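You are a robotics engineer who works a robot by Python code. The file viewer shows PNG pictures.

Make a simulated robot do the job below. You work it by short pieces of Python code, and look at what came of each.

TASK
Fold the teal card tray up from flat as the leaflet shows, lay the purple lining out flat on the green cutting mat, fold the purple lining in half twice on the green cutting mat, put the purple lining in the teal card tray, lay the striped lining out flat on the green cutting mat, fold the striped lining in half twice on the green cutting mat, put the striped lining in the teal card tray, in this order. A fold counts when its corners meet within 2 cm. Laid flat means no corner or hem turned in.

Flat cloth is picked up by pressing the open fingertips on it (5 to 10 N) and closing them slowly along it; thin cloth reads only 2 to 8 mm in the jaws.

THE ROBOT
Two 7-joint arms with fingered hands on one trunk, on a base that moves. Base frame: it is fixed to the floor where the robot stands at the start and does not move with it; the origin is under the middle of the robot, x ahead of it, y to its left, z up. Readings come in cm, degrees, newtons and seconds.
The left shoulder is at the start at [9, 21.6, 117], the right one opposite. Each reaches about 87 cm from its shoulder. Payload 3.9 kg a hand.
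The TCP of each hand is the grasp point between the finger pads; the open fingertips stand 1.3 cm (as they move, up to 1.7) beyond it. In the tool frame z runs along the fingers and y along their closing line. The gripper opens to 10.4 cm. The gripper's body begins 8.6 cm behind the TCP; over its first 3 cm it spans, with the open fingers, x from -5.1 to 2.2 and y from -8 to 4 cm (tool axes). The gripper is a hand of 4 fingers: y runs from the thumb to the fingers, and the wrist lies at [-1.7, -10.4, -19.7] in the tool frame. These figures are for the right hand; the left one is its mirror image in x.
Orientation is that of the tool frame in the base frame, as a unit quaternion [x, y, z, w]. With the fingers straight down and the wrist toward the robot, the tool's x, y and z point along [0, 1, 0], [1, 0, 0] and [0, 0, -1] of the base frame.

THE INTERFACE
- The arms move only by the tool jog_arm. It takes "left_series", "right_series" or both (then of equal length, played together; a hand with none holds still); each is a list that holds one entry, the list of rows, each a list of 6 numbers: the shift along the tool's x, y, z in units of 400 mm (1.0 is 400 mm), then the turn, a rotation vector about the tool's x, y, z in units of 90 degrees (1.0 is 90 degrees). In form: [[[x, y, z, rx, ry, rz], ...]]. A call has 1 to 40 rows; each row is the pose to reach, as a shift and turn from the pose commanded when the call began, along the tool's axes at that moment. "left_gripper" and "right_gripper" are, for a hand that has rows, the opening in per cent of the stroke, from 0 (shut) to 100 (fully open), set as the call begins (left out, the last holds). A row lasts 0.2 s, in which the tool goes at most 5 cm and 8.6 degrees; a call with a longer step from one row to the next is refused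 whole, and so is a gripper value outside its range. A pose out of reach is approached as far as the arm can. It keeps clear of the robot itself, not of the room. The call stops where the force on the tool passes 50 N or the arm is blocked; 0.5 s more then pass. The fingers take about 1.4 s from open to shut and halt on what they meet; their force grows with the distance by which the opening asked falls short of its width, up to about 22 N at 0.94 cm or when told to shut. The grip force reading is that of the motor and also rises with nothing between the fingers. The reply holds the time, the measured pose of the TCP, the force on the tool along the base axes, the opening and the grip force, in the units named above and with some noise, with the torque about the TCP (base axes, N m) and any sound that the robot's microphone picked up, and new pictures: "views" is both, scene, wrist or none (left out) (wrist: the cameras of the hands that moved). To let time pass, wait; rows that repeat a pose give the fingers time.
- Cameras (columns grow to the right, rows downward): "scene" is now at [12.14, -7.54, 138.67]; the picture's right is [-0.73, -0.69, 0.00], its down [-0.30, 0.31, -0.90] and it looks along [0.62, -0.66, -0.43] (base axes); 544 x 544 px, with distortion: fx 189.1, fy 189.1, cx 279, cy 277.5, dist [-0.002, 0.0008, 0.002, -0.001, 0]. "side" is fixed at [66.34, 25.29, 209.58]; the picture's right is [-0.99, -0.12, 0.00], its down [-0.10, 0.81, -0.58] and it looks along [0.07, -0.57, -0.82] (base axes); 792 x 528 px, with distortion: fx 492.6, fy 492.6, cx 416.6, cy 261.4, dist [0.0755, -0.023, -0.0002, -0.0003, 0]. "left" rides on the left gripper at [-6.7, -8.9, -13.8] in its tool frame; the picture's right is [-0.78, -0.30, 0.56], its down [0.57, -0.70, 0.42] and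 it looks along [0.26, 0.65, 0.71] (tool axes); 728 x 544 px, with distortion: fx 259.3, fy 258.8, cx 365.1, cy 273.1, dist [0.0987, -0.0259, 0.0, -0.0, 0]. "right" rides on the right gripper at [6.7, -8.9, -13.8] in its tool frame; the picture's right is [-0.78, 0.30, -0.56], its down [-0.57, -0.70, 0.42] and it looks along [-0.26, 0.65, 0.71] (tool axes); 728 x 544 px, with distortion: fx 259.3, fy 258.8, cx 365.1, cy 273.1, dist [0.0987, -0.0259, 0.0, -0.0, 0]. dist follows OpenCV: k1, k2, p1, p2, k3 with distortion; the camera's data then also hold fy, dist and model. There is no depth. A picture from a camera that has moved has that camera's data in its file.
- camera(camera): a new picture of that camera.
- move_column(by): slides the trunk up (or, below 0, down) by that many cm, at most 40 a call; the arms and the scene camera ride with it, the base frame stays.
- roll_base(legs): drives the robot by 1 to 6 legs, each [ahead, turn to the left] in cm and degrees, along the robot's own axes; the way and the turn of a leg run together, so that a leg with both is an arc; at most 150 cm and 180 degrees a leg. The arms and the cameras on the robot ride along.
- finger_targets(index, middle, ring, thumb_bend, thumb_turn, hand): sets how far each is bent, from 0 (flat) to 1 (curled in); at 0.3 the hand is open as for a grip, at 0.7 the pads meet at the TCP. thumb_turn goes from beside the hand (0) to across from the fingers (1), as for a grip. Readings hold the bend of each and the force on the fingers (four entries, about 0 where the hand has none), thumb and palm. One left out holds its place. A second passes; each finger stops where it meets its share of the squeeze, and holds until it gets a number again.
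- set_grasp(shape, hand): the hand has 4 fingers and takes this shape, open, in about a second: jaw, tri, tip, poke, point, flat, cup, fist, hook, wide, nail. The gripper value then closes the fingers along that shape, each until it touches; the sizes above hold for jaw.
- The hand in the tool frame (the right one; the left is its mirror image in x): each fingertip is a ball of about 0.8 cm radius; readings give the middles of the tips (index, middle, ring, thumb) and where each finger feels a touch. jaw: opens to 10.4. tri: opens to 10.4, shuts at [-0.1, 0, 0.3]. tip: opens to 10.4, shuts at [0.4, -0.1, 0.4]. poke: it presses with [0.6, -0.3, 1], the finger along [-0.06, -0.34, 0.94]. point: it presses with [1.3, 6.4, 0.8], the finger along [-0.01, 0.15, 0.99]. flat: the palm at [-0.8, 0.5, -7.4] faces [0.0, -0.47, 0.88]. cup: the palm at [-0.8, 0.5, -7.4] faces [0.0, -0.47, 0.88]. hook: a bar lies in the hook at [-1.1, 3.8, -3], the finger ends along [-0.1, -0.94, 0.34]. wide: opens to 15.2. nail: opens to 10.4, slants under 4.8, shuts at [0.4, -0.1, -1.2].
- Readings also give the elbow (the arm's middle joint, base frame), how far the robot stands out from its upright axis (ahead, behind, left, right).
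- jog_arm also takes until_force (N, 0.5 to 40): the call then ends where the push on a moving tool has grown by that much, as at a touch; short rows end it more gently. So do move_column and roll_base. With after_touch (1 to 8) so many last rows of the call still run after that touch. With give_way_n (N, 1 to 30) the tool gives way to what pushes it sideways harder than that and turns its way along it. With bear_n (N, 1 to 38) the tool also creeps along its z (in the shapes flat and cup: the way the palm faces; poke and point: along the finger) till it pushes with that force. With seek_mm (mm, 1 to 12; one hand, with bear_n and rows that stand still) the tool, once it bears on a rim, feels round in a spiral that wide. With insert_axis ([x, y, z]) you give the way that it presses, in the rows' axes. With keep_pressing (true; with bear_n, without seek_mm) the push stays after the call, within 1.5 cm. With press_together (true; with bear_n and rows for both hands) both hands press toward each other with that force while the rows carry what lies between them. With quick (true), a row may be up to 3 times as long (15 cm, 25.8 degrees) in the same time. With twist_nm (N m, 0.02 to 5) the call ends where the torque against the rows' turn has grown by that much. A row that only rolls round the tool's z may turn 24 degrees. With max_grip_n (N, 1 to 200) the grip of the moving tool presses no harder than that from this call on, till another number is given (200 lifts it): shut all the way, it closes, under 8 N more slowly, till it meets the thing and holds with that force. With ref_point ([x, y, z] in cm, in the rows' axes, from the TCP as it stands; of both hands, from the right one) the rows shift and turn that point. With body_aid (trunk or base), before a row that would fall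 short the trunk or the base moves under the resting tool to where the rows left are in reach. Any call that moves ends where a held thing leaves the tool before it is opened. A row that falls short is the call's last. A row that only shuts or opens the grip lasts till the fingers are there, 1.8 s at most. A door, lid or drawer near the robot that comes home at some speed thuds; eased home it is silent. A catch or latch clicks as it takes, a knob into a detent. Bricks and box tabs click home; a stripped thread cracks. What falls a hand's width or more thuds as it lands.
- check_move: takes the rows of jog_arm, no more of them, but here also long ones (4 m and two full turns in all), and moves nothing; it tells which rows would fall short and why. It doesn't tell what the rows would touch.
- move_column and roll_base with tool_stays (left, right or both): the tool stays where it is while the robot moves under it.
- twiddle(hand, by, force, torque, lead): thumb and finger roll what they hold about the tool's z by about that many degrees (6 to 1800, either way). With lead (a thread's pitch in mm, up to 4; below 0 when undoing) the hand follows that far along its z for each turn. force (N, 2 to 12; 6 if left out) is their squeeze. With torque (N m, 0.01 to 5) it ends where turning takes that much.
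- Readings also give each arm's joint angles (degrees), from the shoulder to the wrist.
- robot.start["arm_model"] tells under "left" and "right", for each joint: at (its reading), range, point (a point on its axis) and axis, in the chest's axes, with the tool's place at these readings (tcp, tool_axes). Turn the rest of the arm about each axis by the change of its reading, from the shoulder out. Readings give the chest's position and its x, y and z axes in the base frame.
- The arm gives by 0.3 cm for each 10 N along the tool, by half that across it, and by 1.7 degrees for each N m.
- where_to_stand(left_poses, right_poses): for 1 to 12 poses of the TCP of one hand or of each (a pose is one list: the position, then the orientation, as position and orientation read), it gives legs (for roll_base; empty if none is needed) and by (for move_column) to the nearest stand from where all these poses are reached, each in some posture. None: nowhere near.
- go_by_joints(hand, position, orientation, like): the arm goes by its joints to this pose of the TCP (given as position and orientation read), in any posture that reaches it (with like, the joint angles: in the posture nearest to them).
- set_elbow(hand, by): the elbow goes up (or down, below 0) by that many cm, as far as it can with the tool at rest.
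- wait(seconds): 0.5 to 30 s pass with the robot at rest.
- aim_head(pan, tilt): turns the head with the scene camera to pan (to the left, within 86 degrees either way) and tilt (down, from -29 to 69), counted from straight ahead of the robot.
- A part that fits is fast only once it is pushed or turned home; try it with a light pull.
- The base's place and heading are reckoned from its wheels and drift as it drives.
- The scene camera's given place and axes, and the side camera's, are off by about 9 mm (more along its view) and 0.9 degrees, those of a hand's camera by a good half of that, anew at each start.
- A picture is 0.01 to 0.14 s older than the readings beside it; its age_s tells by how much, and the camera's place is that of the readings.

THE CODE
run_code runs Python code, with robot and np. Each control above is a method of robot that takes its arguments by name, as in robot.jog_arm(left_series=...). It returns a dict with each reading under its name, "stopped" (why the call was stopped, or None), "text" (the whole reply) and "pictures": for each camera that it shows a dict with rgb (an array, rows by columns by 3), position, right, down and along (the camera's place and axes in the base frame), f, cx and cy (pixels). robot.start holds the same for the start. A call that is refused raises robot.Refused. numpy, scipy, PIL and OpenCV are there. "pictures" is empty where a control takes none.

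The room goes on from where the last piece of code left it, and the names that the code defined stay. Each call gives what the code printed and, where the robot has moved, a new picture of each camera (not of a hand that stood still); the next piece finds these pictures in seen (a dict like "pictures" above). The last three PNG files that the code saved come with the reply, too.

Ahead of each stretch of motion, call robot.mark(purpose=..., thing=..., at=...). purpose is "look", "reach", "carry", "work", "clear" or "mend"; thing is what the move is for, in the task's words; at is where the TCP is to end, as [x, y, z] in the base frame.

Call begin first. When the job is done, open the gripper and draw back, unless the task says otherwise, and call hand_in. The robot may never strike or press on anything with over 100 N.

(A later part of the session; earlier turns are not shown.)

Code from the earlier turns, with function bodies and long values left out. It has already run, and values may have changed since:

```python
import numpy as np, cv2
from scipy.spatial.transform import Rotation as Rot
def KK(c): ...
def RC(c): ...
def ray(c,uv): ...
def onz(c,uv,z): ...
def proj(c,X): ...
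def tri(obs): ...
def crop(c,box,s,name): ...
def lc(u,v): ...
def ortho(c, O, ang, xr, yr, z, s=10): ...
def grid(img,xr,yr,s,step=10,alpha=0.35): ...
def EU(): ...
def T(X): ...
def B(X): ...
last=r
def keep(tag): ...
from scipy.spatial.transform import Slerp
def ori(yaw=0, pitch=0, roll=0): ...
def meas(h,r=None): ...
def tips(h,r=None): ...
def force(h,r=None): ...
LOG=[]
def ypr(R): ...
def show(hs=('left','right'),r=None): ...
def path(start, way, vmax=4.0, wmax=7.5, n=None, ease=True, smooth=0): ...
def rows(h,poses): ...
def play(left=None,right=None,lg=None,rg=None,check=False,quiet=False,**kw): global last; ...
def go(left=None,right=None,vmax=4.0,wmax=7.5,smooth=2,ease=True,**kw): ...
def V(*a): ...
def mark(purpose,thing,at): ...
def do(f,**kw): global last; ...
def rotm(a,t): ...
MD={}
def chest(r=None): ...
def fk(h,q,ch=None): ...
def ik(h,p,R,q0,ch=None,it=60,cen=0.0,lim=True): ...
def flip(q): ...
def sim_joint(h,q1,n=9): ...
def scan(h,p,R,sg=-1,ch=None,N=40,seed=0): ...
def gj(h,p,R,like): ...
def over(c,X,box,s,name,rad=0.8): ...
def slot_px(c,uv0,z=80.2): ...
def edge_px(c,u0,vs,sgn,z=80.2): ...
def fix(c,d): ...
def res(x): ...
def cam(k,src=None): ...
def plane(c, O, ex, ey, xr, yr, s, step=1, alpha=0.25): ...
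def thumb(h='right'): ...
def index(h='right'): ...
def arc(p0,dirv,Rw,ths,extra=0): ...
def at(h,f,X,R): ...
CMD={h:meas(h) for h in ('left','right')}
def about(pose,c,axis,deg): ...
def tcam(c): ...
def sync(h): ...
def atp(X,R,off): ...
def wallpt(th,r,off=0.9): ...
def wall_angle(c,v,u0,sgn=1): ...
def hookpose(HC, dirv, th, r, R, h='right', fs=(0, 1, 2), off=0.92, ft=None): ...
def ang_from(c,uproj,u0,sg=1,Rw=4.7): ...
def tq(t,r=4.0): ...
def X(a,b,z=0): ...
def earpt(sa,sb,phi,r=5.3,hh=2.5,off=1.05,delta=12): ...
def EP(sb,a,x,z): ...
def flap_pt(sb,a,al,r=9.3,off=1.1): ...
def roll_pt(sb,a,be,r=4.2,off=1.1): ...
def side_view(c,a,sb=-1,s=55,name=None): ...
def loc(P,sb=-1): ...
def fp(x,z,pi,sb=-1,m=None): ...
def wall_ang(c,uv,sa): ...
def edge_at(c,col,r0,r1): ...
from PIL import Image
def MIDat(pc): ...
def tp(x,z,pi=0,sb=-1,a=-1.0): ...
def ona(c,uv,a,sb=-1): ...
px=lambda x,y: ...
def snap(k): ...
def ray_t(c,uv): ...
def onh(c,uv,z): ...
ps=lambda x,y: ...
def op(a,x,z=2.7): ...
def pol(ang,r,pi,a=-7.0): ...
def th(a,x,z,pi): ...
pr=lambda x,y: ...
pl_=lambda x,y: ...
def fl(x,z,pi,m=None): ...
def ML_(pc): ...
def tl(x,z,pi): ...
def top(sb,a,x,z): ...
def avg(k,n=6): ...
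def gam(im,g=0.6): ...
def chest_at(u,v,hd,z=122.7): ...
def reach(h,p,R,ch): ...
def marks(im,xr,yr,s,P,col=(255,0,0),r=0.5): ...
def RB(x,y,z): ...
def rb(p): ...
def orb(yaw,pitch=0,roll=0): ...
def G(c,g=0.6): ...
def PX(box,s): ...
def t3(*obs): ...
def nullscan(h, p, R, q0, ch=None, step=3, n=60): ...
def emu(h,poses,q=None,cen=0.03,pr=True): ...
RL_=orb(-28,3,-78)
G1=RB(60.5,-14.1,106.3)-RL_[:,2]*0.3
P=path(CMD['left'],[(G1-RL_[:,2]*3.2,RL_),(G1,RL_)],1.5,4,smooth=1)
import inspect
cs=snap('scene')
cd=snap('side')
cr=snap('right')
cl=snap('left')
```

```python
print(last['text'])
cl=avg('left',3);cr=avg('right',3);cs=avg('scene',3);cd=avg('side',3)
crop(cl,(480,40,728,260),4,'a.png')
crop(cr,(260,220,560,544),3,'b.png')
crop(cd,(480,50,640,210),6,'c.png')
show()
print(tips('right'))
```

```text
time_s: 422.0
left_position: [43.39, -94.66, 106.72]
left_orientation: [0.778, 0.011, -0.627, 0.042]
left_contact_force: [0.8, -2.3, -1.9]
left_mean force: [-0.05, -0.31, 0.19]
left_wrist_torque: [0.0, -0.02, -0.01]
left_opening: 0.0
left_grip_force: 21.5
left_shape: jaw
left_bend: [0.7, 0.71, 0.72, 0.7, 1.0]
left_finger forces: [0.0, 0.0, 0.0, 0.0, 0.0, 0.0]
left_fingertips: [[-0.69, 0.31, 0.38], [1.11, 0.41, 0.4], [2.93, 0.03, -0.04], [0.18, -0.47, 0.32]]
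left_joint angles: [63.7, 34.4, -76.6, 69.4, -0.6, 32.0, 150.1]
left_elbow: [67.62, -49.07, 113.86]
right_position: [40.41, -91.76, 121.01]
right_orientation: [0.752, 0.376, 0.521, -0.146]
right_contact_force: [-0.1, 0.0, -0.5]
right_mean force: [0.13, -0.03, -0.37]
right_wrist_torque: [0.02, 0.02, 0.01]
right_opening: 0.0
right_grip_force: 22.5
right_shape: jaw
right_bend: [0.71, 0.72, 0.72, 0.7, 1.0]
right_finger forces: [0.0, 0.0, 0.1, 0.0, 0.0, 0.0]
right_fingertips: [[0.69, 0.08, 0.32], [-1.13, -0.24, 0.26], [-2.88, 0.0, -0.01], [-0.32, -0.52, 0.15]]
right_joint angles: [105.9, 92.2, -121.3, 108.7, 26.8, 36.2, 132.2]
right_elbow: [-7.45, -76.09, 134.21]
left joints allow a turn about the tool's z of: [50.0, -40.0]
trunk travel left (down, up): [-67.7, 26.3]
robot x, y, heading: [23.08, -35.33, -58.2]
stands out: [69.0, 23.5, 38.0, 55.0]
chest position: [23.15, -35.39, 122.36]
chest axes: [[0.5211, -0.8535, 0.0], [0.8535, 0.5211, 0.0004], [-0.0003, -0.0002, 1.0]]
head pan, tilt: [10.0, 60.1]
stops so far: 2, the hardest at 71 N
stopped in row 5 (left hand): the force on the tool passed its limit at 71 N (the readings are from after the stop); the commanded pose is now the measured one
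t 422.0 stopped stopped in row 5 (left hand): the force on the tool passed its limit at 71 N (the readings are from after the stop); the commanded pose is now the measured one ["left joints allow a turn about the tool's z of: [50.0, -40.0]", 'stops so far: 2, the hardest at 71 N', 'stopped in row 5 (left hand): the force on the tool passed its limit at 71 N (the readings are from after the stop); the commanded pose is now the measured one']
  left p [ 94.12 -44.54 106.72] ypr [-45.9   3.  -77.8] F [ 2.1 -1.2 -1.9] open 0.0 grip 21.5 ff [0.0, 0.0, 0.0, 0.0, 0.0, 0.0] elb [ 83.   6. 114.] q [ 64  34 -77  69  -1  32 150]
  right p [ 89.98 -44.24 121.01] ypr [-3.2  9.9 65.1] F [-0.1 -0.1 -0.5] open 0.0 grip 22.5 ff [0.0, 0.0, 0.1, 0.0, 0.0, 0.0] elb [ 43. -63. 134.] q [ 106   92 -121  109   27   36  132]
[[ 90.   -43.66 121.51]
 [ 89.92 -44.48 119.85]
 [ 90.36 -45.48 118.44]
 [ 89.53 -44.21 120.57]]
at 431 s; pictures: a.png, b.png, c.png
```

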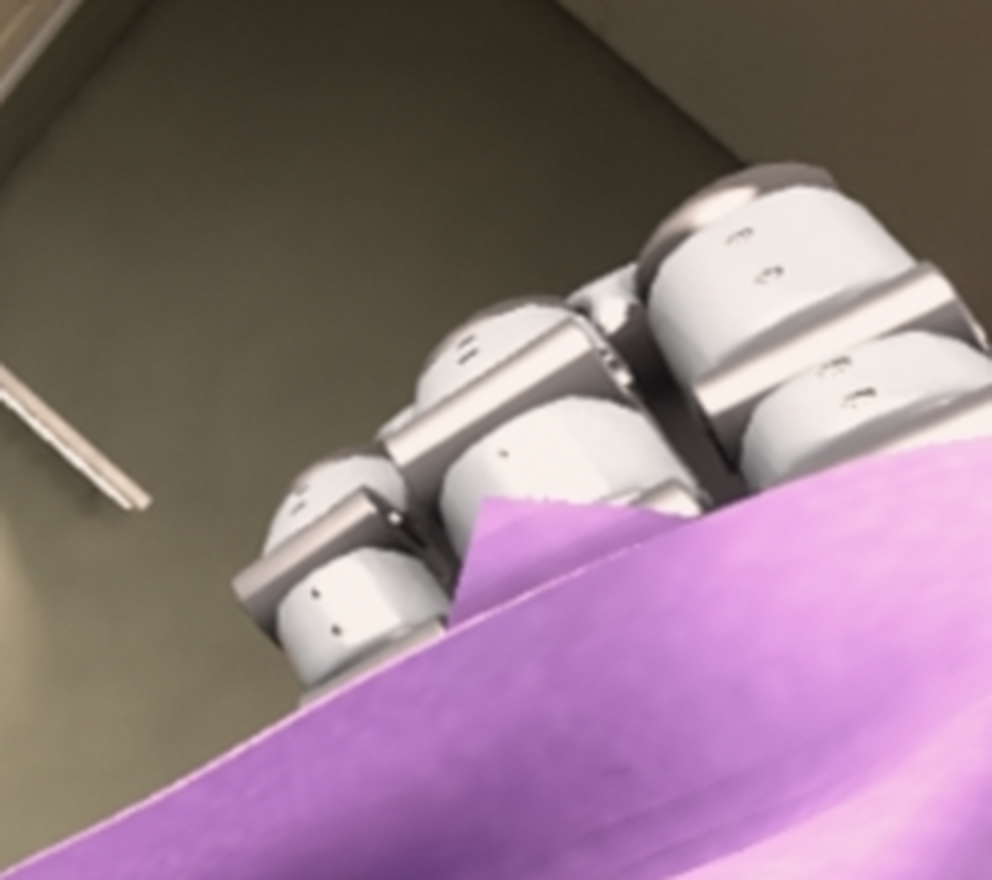

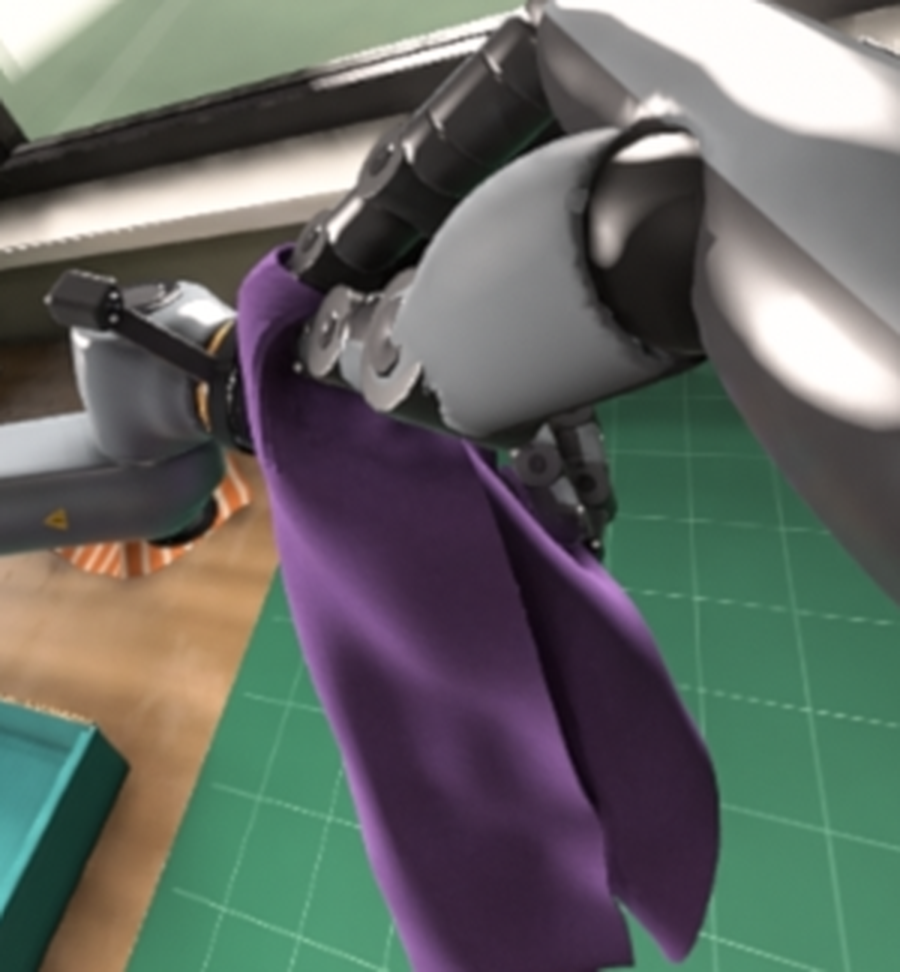

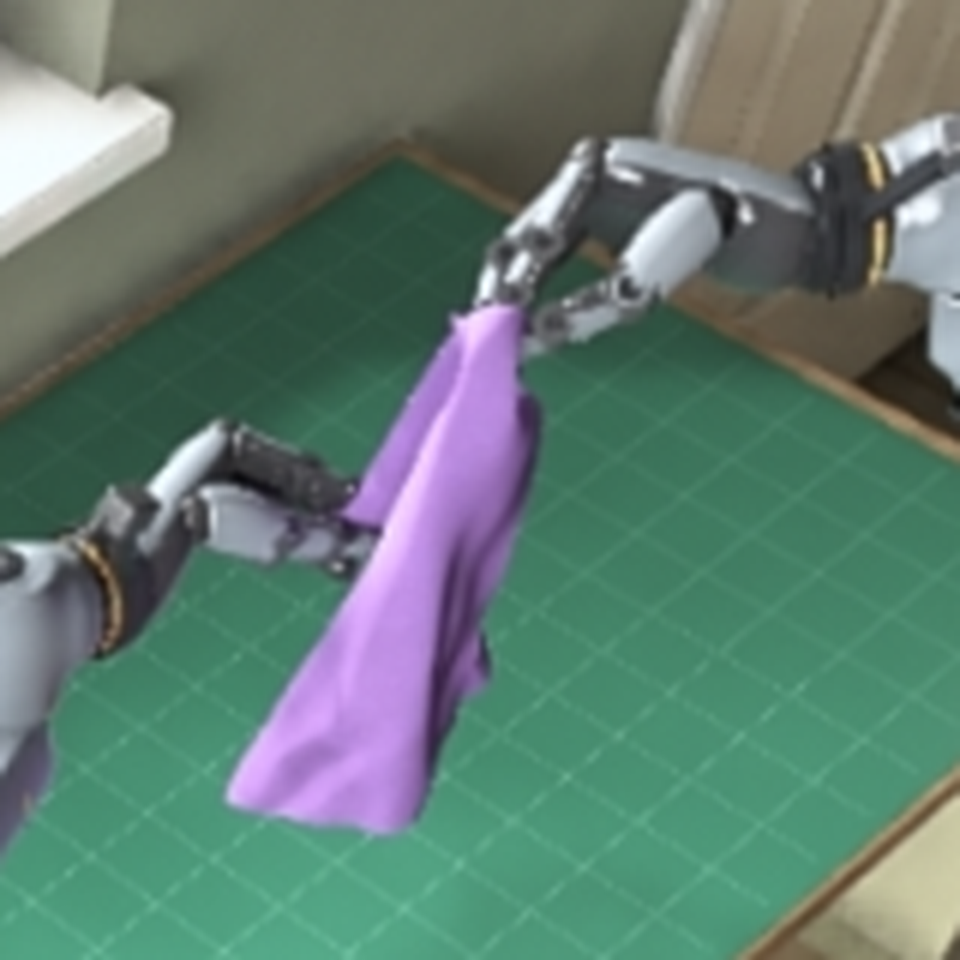

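```python
import re
idx=[i for i,t in enumerate(LOG) if 'passed its limit' in t]
print(idx,len(LOG))
for i in range(idx[0]-8,len(LOG)):
    t=LOG[i]
    g=lambda k:[l.split(': ',1)[1] for l in t.split('\n') if l.startswith(k)]
    print(i,g('time_s'),'R',g('right_position'),g('right_opening'),g('right_grip_force'),g('right_fingertips'),g('right_finger forces'),[l for l in t.split('\n') if l.startswith('stopped')])
    print('      L',g('left_position'),g('left_opening'),g('left_grip_force'),g('left_fingertips'),g('left_finger forces'))
```

```text
[132, 139] 140
124 ['366.2'] R ['[30.48, -90.51, 99.05]'] ['3.14'] ['0.1'] ['[[0.95, 2.38, 0.39], [-1.08, 2.36, 0.45], [-3.2, 2.42, 0.01], [-0.01, -2.47, 0.34]]'] ['[0.0, 0.1, 0.0, 0.1, 0.0, 0.1]'] []
      L ['[111.67, -51.9, 82.4]'] ['5.27'] ['0.0'] ['[[-0.96, 3.48, 0.37], [1.02, 3.44, 0.42], [3.39, 3.49, 0.02], [0.06, -3.53, 0.23]]'] ['[0.0, 0.1, 0.1, 0.0, 0.1, 0.0]']
125 ['367.5'] R ['[30.37, -90.38, 98.92]'] ['3.14'] ['0.1'] ['[[0.95, 2.38, 0.39], [-1.08, 2.36, 0.45], [-3.2, 2.42, 0.01], [-0.01, -2.47, 0.34]]'] ['[0.0, 0.0, 0.0, 0.0, 0.0, 0.1]'] []
      L ['[111.51, -51.99, 81.32]'] ['5.39'] ['0.1'] ['[[-0.96, 3.48, 0.37], [1.02, 3.44, 0.42], [3.39, 3.49, 0.02], [0.08, -3.53, 0.22]]'] ['[0.0, 0.0, 0.0, 0.1, 8.3, 0.0]']
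126 ['370.7'] R ['[30.39, -90.41, 98.93]'] ['3.14'] ['0.1'] ['[[0.95, 2.38, 0.39], [-1.08, 2.36, 0.45], [-3.2, 2.42, 0.01], [-0.01, -2.47, 0.34]]'] ['[0.0, 0.1, 0.0, 0.0, 0.1, 0.0]'] []
      L ['[111.63, -51.9, 81.41]'] ['0.0'] ['7.3'] ['[[-0.7, 0.19, 0.34], [1.15, 0.21, 0.57], [2.95, 0.15, 0.19], [0.15, -1.64, 0.47]]'] ['[0.0, 0.0, 0.0, 0.0, 4.5, 0.0]']
127 ['373.8'] R ['[30.45, -90.43, 99.0]'] ['3.14'] ['0.0'] ['[[0.95, 2.38, 0.39], [-1.08, 2.36, 0.45], [-3.2, 2.42, 0.01], [-0.01, -2.47, 0.34]]'] ['[0.0, 0.1, 0.1, 0.0, 0.1, 0.0]'] []
      L ['[103.08, -52.88, 91.8]'] ['0.0'] ['21.8'] ['[[-0.7, 0.19, 0.34], [1.15, 0.21, 0.57], [2.95, 0.15, 0.19], [0.16, -1.3, 0.35]]'] ['[0.0, 0.1, 0.1, 0.0, 0.1, 0.1]']
128 ['380.8'] R ['[28.54, -86.07, 104.03]'] ['5.63'] ['0.1'] ['[[1.03, 3.62, 0.44], [-1.11, 3.6, 0.35], [-3.32, 3.62, 0.11], [0.1, -3.79, 0.36]]'] ['[0.0, 0.0, 0.0, 0.0, 0.0, 0.1]'] []
      L ['[54.57, -82.59, 124.94]'] ['0.0'] ['22.0'] ['[[-0.7, 0.19, 0.34], [1.15, 0.21, 0.57], [2.95, 0.15, 0.19], [0.16, -1.3, 0.35]]'] ['[0.0, 0.0, 0.1, 0.1, 0.0, 0.1]']
129 ['386.6'] R ['[45.76, -92.32, 102.69]'] ['3.77'] ['0.0'] ['[[0.95, 2.54, 0.41], [-1.08, 2.59, 0.38], [-3.2, 2.57, 0.17], [0.01, -2.66, 0.31]]'] ['[0.1, 0.1, 0.1, 0.0, 0.0, 0.0]'] []
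      L ['[54.56, -82.52, 125.01]'] ['0.0'] ['22.7'] ['[[-0.7, 0.19, 0.34], [1.15, 0.21, 0.57], [2.95, 0.15, 0.19], [0.16, -1.3, 0.35]]'] ['[0.0, 0.0, 0.0, 0.0, 0.1, 0.1]']
130 ['390.8'] R ['[47.95, -79.81, 101.17]'] ['3.77'] ['0.0'] ['[[0.95, 2.54, 0.41], [-1.08, 2.59, 0.38], [-3.2, 2.57, 0.17], [0.01, -2.66, 0.31]]'] ['[0.1, 0.0, 0.1, 0.0, 0.0, 0.0]'] []
      L ['[54.74, -82.46, 124.91]'] ['0.0'] ['21.9'] ['[[-0.7, 0.19, 0.34], [1.15, 0.21, 0.57], [2.95, 0.15, 0.19], [0.16, -1.3, 0.35]]'] ['[0.0, 0.0, 0.0, 0.0, 0.0, 0.0]']
131 ['392.2'] R ['[47.83, -79.92, 101.4]'] ['0.68'] ['0.1'] ['[[0.83, 1.1, 0.35], [-1.11, 0.67, 0.48], [-3.02, 0.42, -0.01], [0.01, -1.43, 0.31]]'] ['[0.0, 0.0, 0.0, 0.0, 0.0, 0.0]'] []
      L ['[54.74, -82.46, 124.91]'] ['0.0'] ['22.2'] ['[[-0.7, 0.19, 0.34], [1.15, 0.21, 0.57], [2.95, 0.15, 0.19], [0.16, -1.3, 0.35]]'] ['[0.1, 0.1, 0.0, 0.1, 0.0, 0.0]']
132 ['397.3'] R ['[43.8, -83.71, 105.76]'] ['0.0'] ['22.1'] ['[[0.69, 0.08, 0.32], [-1.13, -0.24, 0.26], [-2.95, 0.18, 0.14], [-0.32, -0.52, 0.15]]'] ['[0.1, 0.0, 0.0, 0.0, 0.0, 0.0]'] ['stopped in row 7 (right hand): the force on the tool passed its limit at 68 N (the readings are from after the stop); the commanded pose is now the measured one']
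      L ['[54.77, -82.48, 124.9]'] ['0.0'] ['22.0'] ['[[-0.7, 0.19, 0.34], [1.15, 0.21, 0.57], [2.95, 0.15, 0.19], [0.16, -1.3, 0.35]]'] ['[0.0, 0.1, 0.0, 0.0, 0.1, 0.1]']
133 ['401.6'] R ['[40.45, -91.66, 121.1]'] ['0.0'] ['22.1'] ['[[0.69, 0.08, 0.32], [-1.13, -0.24, 0.26], [-2.95, 0.18, 0.14], [-0.32, -0.52, 0.15]]'] ['[0.0, 0.0, 0.0, 0.1, 0.0, 0.0]'] []
      L ['[54.74, -82.45, 124.91]'] ['0.0'] ['21.9'] ['[[-0.7, 0.19, 0.34], [1.15, 0.21, 0.57], [2.95, 0.15, 0.19], [0.16, -1.3, 0.35]]'] ['[0.0, 0.0, 0.0, 0.0, 0.0, 0.1]']
134 ['405.6'] R ['[40.46, -91.65, 121.05]'] ['0.0'] ['22.3'] ['[[0.69, 0.08, 0.32], [-1.13, -0.24, 0.26], [-2.95, 0.18, 0.14], [-0.32, -0.52, 0.15]]'] ['[0.0, 0.0, 0.1, 0.1, 0.0, 0.0]'] []
      L ['[62.53, -74.52, 126.13]'] ['4.64'] ['0.1'] ['[[-1.0, 3.06, 0.38], [1.08, 3.03, 0.42], [3.13, 3.1, 0.03], [0.04, -3.28, 0.31]]'] ['[0.0, 0.1, 0.0, 0.0, 0.0, 0.0]']
135 ['406.9'] R ['[40.46, -91.66, 121.05]'] ['0.0'] ['22.1'] ['[[0.69, 0.08, 0.32], [-1.13, -0.24, 0.26], [-2.95, 0.18, 0.14], [-0.32, -0.52, 0.15]]'] ['[0.0, 0.0, 0.0, 0.1, 0.0, 0.0]'] []
      L ['[62.51, -74.51, 126.05]'] ['4.64'] ['0.1'] ['[[-1.0, 3.06, 0.38], [1.08, 3.03, 0.42], [3.13, 3.1, 0.03], [0.04, -3.28, 0.31]]'] ['[0.0, 0.0, 0.1, 0.0, 0.0, 0.1]']
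136 ['413.6'] R ['[40.44, -91.73, 121.02]'] ['0.0'] ['21.9'] ['[[0.69, 0.08, 0.32], [-1.13, -0.24, 0.26], [-2.95, 0.18, 0.14], [-0.32, -0.52, 0.15]]'] ['[0.0, 0.0, 0.0, 0.0, 0.0, 0.0]'] []
      L ['[55.8, -84.5, 100.79]'] ['4.64'] ['0.2'] ['[[-1.0, 3.06, 0.38], [1.08, 3.03, 0.42], [3.13, 3.1, 0.03], [0.04, -3.28, 0.31]]'] ['[0.0, 0.0, 0.0, 0.1, 0.1, 0.0]']
137 ['415.8'] R ['[40.43, -91.75, 121.01]'] ['0.0'] ['21.4'] ['[[0.69, 0.08, 0.32], [-1.13, -0.24, 0.26], [-2.95, 0.18, 0.14], [-0.32, -0.52, 0.15]]'] ['[0.0, 0.0, 0.0, 0.0, 0.1, 0.0]'] []
      L ['[50.62, -94.2, 107.62]'] ['2.54'] ['0.0'] ['[[-0.87, 2.0, 0.47], [1.13, 2.11, 0.39], [3.08, 2.09, -0.03], [0.02, -2.04, 0.37]]'] ['[0.0, 0.2, 0.0, 0.0, 0.0, 0.0]']
138 ['417.4'] R ['[40.42, -91.75, 121.0]'] ['0.0'] ['22.5'] ['[[0.69, 0.08, 0.32], [-1.13, -0.24, 0.26], [-2.95, 0.18, 0.14], [-0.32, -0.52, 0.15]]'] ['[0.1, 0.0, 0.1, 0.0, 0.0, 0.1]'] []
      L ['[43.27, -94.25, 106.53]'] ['2.54'] ['0.1'] ['[[-0.87, 2.0, 0.47], [1.13, 2.11, 0.39], [3.08, 2.09, -0.03], [0.02, -2.04, 0.37]]'] ['[0.0, 0.0, 0.0, 0.0, 0.0, 0.0]']
139 ['422.0'] R ['[40.41, -91.76, 121.01]'] ['0.0'] ['22.5'] ['[[0.69, 0.08, 0.32], [-1.13, -0.24, 0.26], [-2.88, 0.0, -0.01], [-0.32, -0.52, 0.15]]'] ['[0.0, 0.0, 0.1, 0.0, 0.0, 0.0]'] ['stopped in row 5 (left hand): the force on the tool passed its limit at 71 N (the readings are from after the stop); the commanded pose is now the measured one']
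      L ['[43.39, -94.66, 106.72]'] ['0.0'] ['21.5'] ['[[-0.69, 0.31, 0.38], [1.11, 0.41, 0.4], [2.93, 0.03, -0.04], [0.18, -0.47, 0.32]]'] ['[0.0, 0.0, 0.0, 0.0, 0.0, 0.0]']
at 431 s; pictures: none, as the robot has not moved
```

```python
print(MD['left']['rng'],MD['right']['rng'])
CMD['left']=meas('left');CMD['right']=meas('right')
def slerp(R0,R1,t): return Slerp([0,1],Rot.from_matrix(np.array([R0,R1])))(t).as_matrix()
def sstep(n):
    t=np.arange(1,n+1)/n;return t*t*(3-2*t)*0.6+0.4*t
def spread(M1,d1,RL1,RR1,n,dip=0.6):
    pl,Rl=CMD['left'];pr,Rr=CMD['right'];M0=(pl+pr)/2;d0=pl-pr
    L=[];R_=[]
    a=np.arccos(d0@d1/np.linalg.norm(d0)/np.linalg.norm(d1))
    for t in sstep(n):
        e=(np.sin((1-t)*a)*d0/np.linalg.norm(d0)+np.sin(t*a)*d1/np.linalg.norm(d1))/np.sin(a)
        l=(1-t)*np.linalg.norm(d0)+t*np.linalg.norm(d1)-dip*min(1,6*t,3*(1-t))
        M=M0+(M1-M0)*t
        L.append((M+e*l/2,slerp(Rl,RL1,t)));R_.append((M-e*l/2,slerp(Rr,RR1,t)))
    return L,R_
for pit,ro,x in ((25,20,70),(25,30,70),(10,25,70),(35,25,70)):
    L,R_=spread(RB(x,-8,109),RB(0,14.3,0)-RB(0,0,0),orb(0,pit,-ro),orb(0,pit,ro),28)
    print(pit,ro,x)
    for h,ps in (('left',L),('right',R_)):
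        q=None
        for k in range(0,28,7): q=emu(h,ps[k:k+7],q)
        dn=path(ps[-1],[(ps[-1][0]+RB(-22,0,-25)-RB(0,0,0),ps[-1][1])],2)
        emu(h,dn,q)
```

```text
[[ -66.  170.]
 [ -23.  147.]
 [-147.  147.]
 [   2.  144.]
 [-164.  164.]
 [-115.  115.]
 [-172.  172.]] [[ -66.  170.]
 [ -23.  147.]
 [-147.  147.]
 [   2.  144.]
 [-164.  164.]
 [-115.  115.]
 [-172.  172.]]
25 20 70
left end [ 73.  45. -88.  82.  14.  18. 138.] maxstep 3 err 0.0 elb [ 84.  10. 120.]
left end [ 81.  54. -93.  95.  24.  -5. 123.] maxstep 4 err 0.0 elb [ 84.  12. 124.]
left end [ 79.  55. -87. 102.  24. -31. 110.] maxstep 4 err 0.0 elb [ 84.  13. 124.]
left end [ 76.  52. -81. 102.  19. -47. 103.] maxstep 3 err 0.0 elb [ 84.  12. 123.]
left end [ 23.  44. -76. 111. -37. -55. 113.] maxstep 3 err 0.0 elb [ 71.  19. 102.]
right end [  97.   92. -110.  107.   16.   27.  136.] maxstep 3 err 0.0 elb [ 44. -63. 133.]
right end [  99.   89. -112.  107.    9.   12.  135.] maxstep 3 err 0.0 elb [ 45. -63. 133.]
right end [  93.   82. -107.  109.   17.  -10.  118.] maxstep 3 err 0.0 elb [ 48. -63. 132.]
right end [ 80.  75. -93. 107.  17. -26. 108.] maxstep 3 err 0.0 elb [ 51. -63. 128.]
right end [  6.  67. -58. 115. -47. -33. 125.] maxstep 4 err 0.0 elb [ 36. -61. 109.]
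25 30 70
left end [ 71.  44. -86.  81.  14.  20. 137.] maxstep 3 err 0.0 elb [ 84.  10. 119.]
left end [ 75.  53. -88.  93.  23.  -1. 122.] maxstep 3 err 0.0 elb [ 84.  13. 122.]
left end [ 70.  55. -79. 100.  21. -24. 110.] maxstep 3 err 0.0 elb [ 83.  15. 121.]
left end [ 67.  53. -72. 101.  16. -38. 104.] maxstep 3 err 0.0 elb [ 83.  14. 119.]
left end [  8.  40. -61. 108. -45. -36. 111.] maxstep 4 err 0.0 elb [65. 21. 99.]
right end [  96.   92. -109.  107.   19.   28.  134.] maxstep 3 err 0.0 elb [ 44. -63. 133.]
right end [  91.   89. -105.  107.   18.   14.  127.] maxstep 2 err 0.0 elb [ 45. -64. 132.]
right end [ 77.  83. -90. 107.  22.  -5. 111.] maxstep 3 err 0.0 elb [ 48. -64. 128.]
right end [ 65.  75. -77. 104.  18. -17. 105.] maxstep 3 err 0.0 elb [ 50. -64. 124.]
right end [-15.  48. -33. 112. -36. -10.  99.] maxstep 5 err 0.0 elb [ 29. -53. 102.]
10 25 70
left end [ 75.  44. -91.  80.  15.  21. 141.] maxstep 3 err 0.0 elb [ 85.   9. 120.]
left end [  92.   52. -107.   91.   28.    6.  133.] maxstep 3 err 0.0 elb [ 84.  10. 128.]
left end [ 102.   54. -112.   98.   46.  -15.  115.] maxstep 3 err 0.0 elb [ 83.  10. 133.]
left end [ 96.  54. -99.  99.  49. -34. 103.] maxstep 3 err 0.0 elb [ 84.  10. 131.]
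left end [ 34.  50. -80. 116. -14. -52. 114.] maxstep 4 err 0.0 elb [ 75.  19. 106.]
right end [  99.   91. -112.  105.   14.   30.  141.] maxstep 3 err 0.0 elb [ 44. -63. 133.]
right end [ 105.   86. -119.  100.    2.   21.  149.] maxstep 2 err 0.0 elb [ 47. -63. 134.]
right end [ 115.   75. -134.   97.    5.    9.  148.] maxstep 2 err 0.0 elb [ 51. -60. 137.]
right end [ 118.   65. -139.   98.   28.   -3.  129.] maxstep 4 err 0.0 elb [ 55. -57. 139.]
right end [ 23.  76. -72. 119. -22. -28. 123.] maxstep 6 err 0.0 elb [ 40. -64. 114.]
35 25 70
left end [ 70.  45. -85.  82.  13.  17. 135.] maxstep 3 err 0.0 elb [ 84.  10. 118.]
left end [ 68.  52. -80.  95.  17.  -7. 117.] maxstep 4 err 0.0 elb [ 84.  14. 119.]
left end [ 61.  52. -70. 101.   8. -30. 107.] maxstep 4 err 0.0 elb [ 83.  15. 117.]
left end [ 57.  47. -65. 101.  -1. -43. 101.] maxstep 3 err 0.0 elb [ 82.  13. 114.]
left end [  5.  37. -60. 104. -64. -38. 118.] maxstep 4 err 0.0 elb [63. 20. 98.]
right end [  94.   93. -108.  109.   21.   26.  130.] maxstep 3 err 0.0 elb [ 43. -64. 132.]
right end [ 81.  91. -93. 112.  27.   7. 112.] maxstep 4 err 0.0 elb [ 44. -64. 130.]
right end [ 52.  79. -62. 110.  17. -14. 101.] maxstep 6 err 0.0 elb [ 46. -65. 122.]
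right end [ 45.  67. -54. 106.   4. -25.  97.] maxstep 2 err 0.0 elb [ 49. -63. 116.]
right end [-24.  27. -22. 108. -51.  -1.  88.] maxstep 4 err 0.0 elb [ 27. -44.  98.]
at 431 s; pictures: none, as the robot has not moved
```

```python
dRB=lambda x,y,z: RB(x,y,z)-RB(0,0,0)
L,R_=spread(RB(70,-8,109),dRB(0,14.3,0),orb(0,22,-20),orb(0,22,20),28)
c=play(left=L,right=R_,check=True)
```

```text
every row is in reach
left fingertips at the last pose, as now bent (base frame): [[58.8, -96.2, 109.3], [60.5, -95.6, 108.8], [61.9, -94.4, 108.4], [59.4, -95.2, 108.7]]
right fingertips at the last pose, as now bent (base frame): [[47.7, -102.5, 108.9], [46.2, -103.3, 108.4], [44.7, -104.3, 108.1], [46.6, -102.6, 108.6]]
at 431 s; pictures: scene, left, side
```

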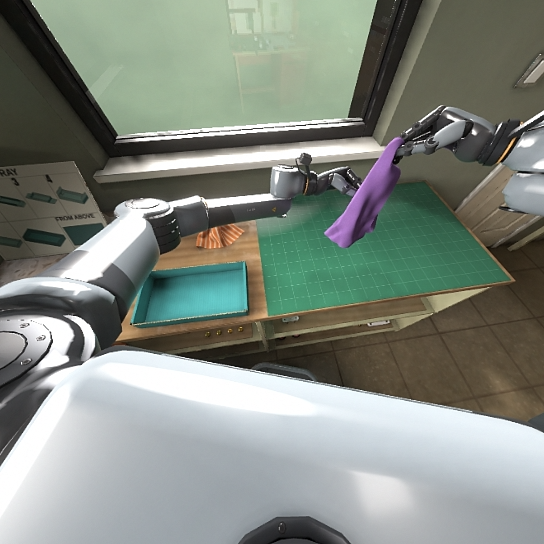

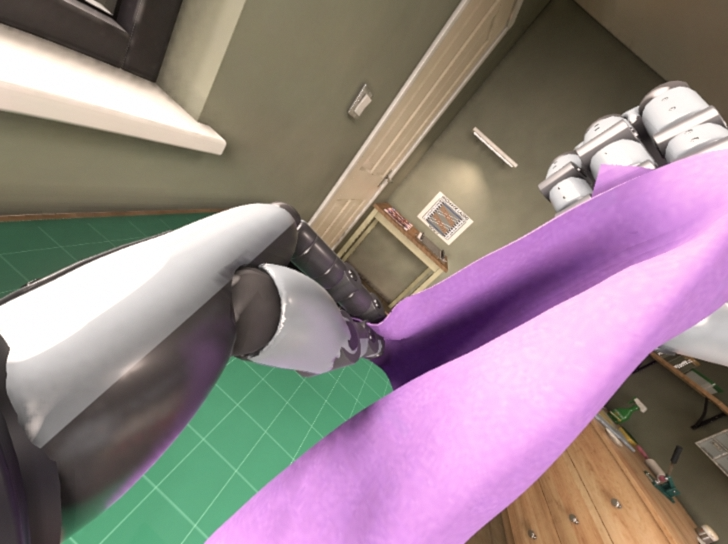

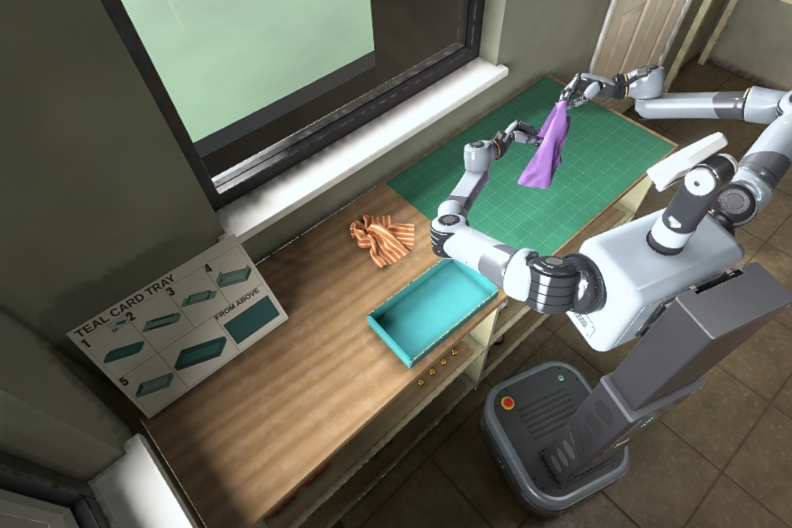

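```python
mark('carry','purple lining',L[-1][0])
play(left=L,right=R_,until_force=8)
print(rb(meas('left')[0]),rb(meas('right')[0]))
cs=snap('scene');crop(cs,(260,100,460,300),5,'a.png')
cd=snap('side');crop(cd,(400,40,640,240),4,'b.png')
```

```text
t 439.0 stopped None ["left joints allow a turn about the tool's z of: [130.0, -140.0]", "right joints allow a turn about the tool's z of: [160.0, -140.0]", 'stops so far: 2, the hardest at 71 N']
  left p [106.86 -34.88 109.35] ypr [-17.9  21.9 -19.7] F [ 0.3 -0.2  0.1] open 0.0 grip 21.5 ff [0.1, 0.0, 0.1, 0.0, 0.0, 0.0] elb [ 82.   7. 137.] q [ 112   50 -123  100   21  -32  136]
  right p [102.09 -48.35 109.06] ypr [-18.2  22.   20. ] F [ 0.5 -0.5 -1. ] open 0.0 grip 22.1 ff [0.0, 0.0, 0.0, 0.0, 0.0, 0.0] elb [ 53. -61. 134.] q [ 101   74 -118  104   11  -19  126]
[ 70.17  -0.81 109.35] [ 69.85 -15.09 109.06]
at 440 s; pictures: scene, right, left, side, a.png, b.png
```

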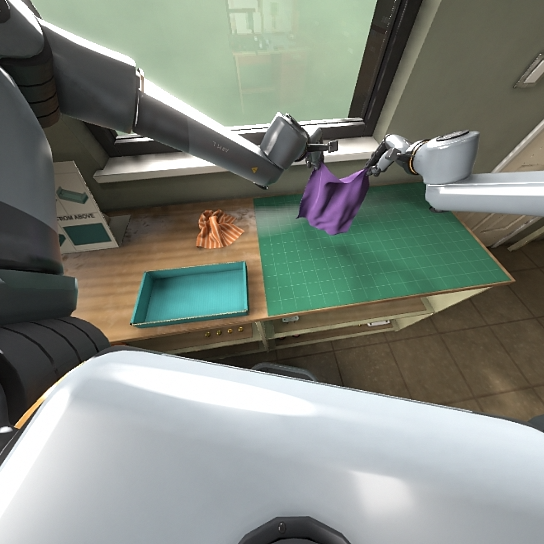

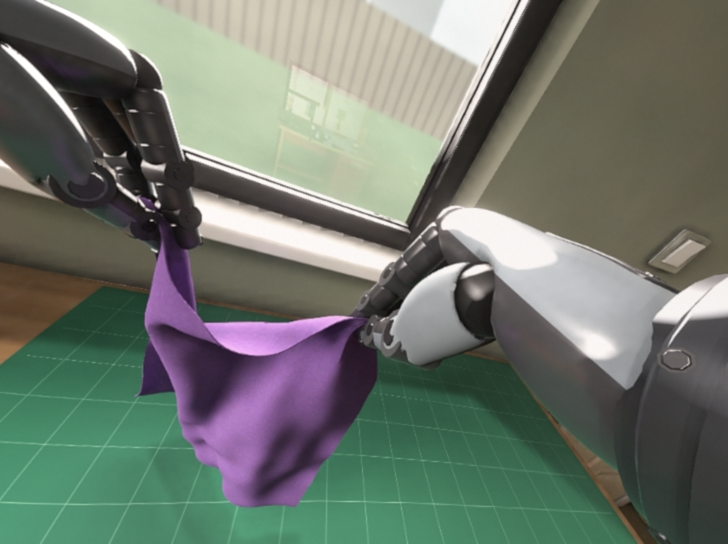

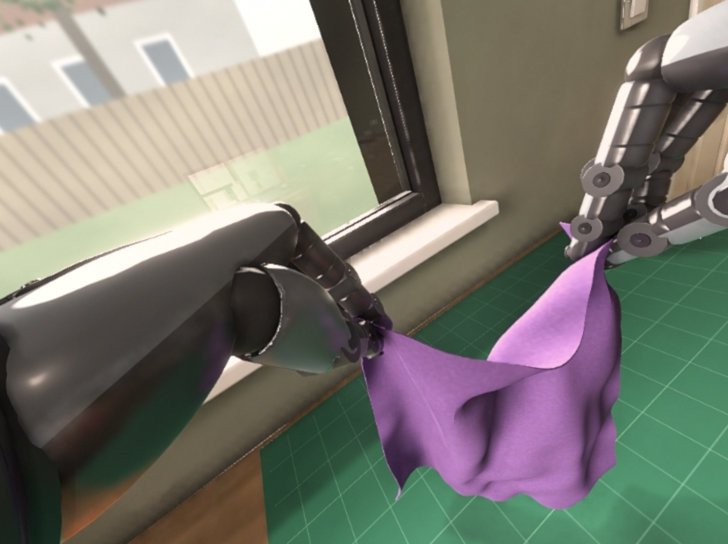

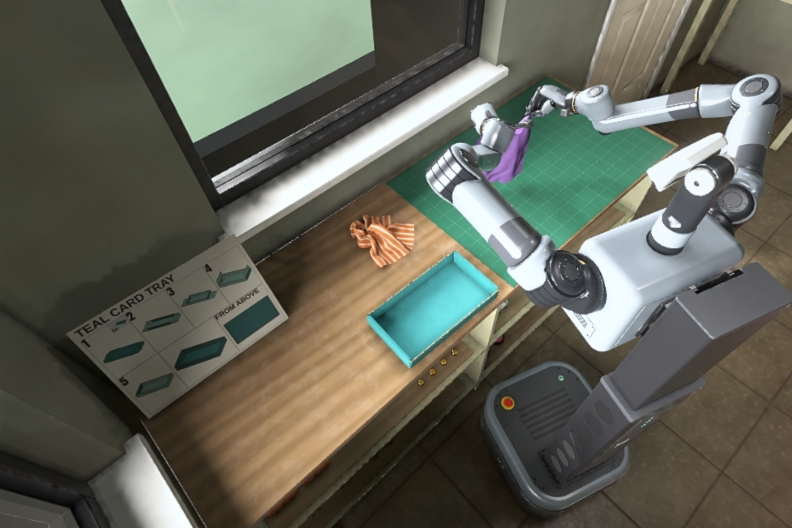

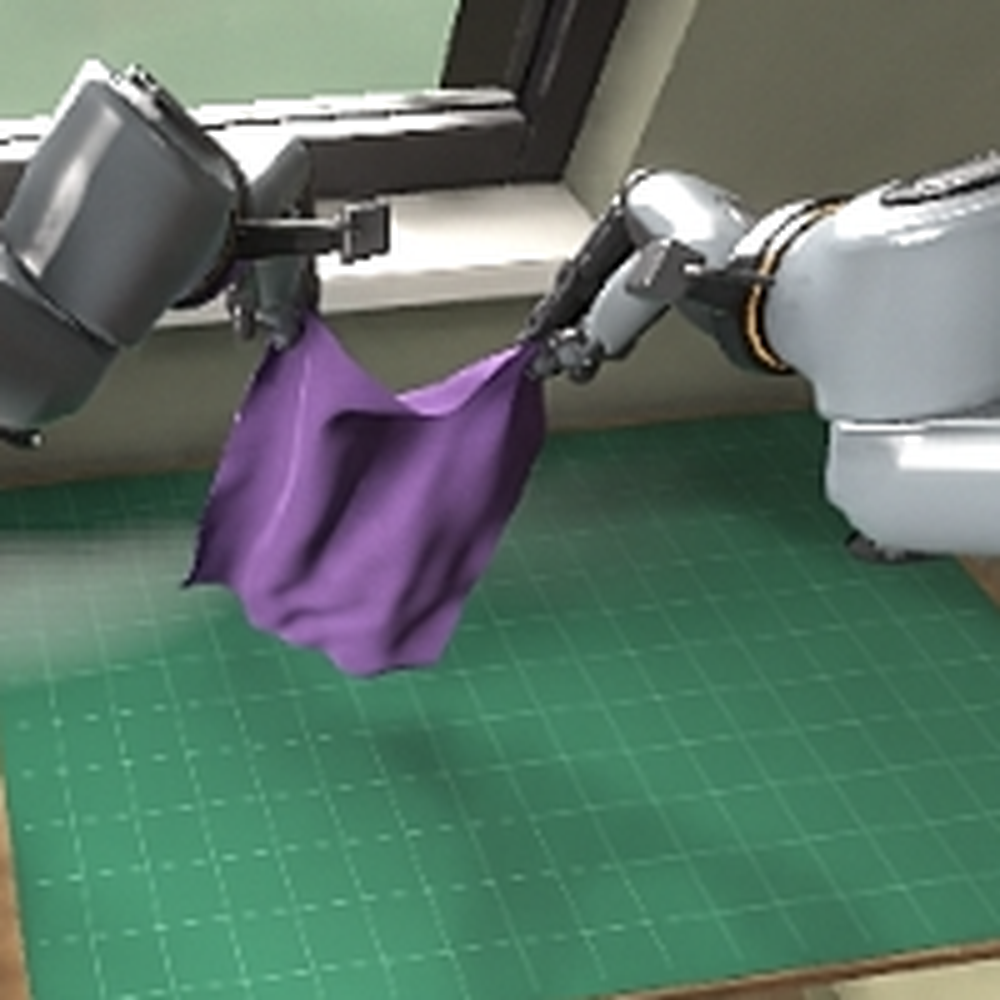

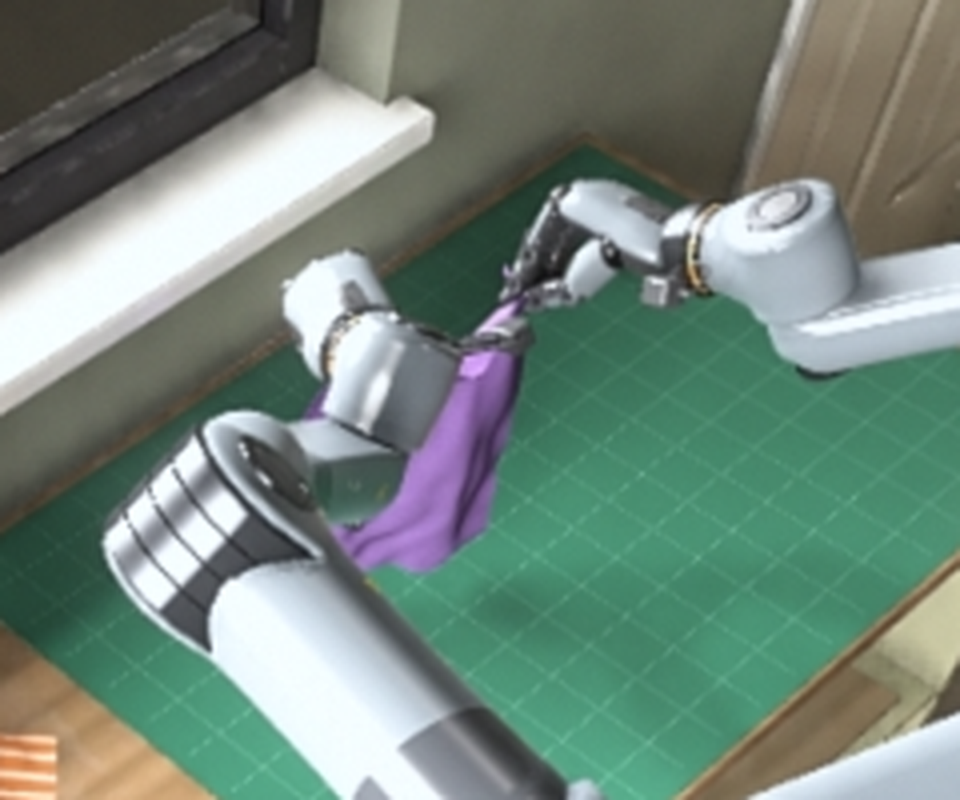

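```python
cl=avg('left',2);cr=avg('right',2)
crop(G(cl,0.8) if isinstance(G(cl,0.8),dict) else cl,(340,200,660,520),3,'a.png')
crop(G(cr,0.6) if isinstance(G(cr,0.6),dict) else cr,(100,180,420,520),3,'b.png')
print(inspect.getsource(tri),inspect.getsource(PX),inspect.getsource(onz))
```

```text
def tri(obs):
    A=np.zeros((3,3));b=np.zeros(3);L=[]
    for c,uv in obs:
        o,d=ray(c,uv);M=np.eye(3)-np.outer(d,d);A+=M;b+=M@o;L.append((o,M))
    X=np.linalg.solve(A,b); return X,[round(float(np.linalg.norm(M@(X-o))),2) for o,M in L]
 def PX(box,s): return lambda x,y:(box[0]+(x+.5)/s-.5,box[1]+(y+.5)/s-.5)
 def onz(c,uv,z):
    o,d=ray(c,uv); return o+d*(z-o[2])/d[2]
at 440 s; pictures: a.png, b.png
```

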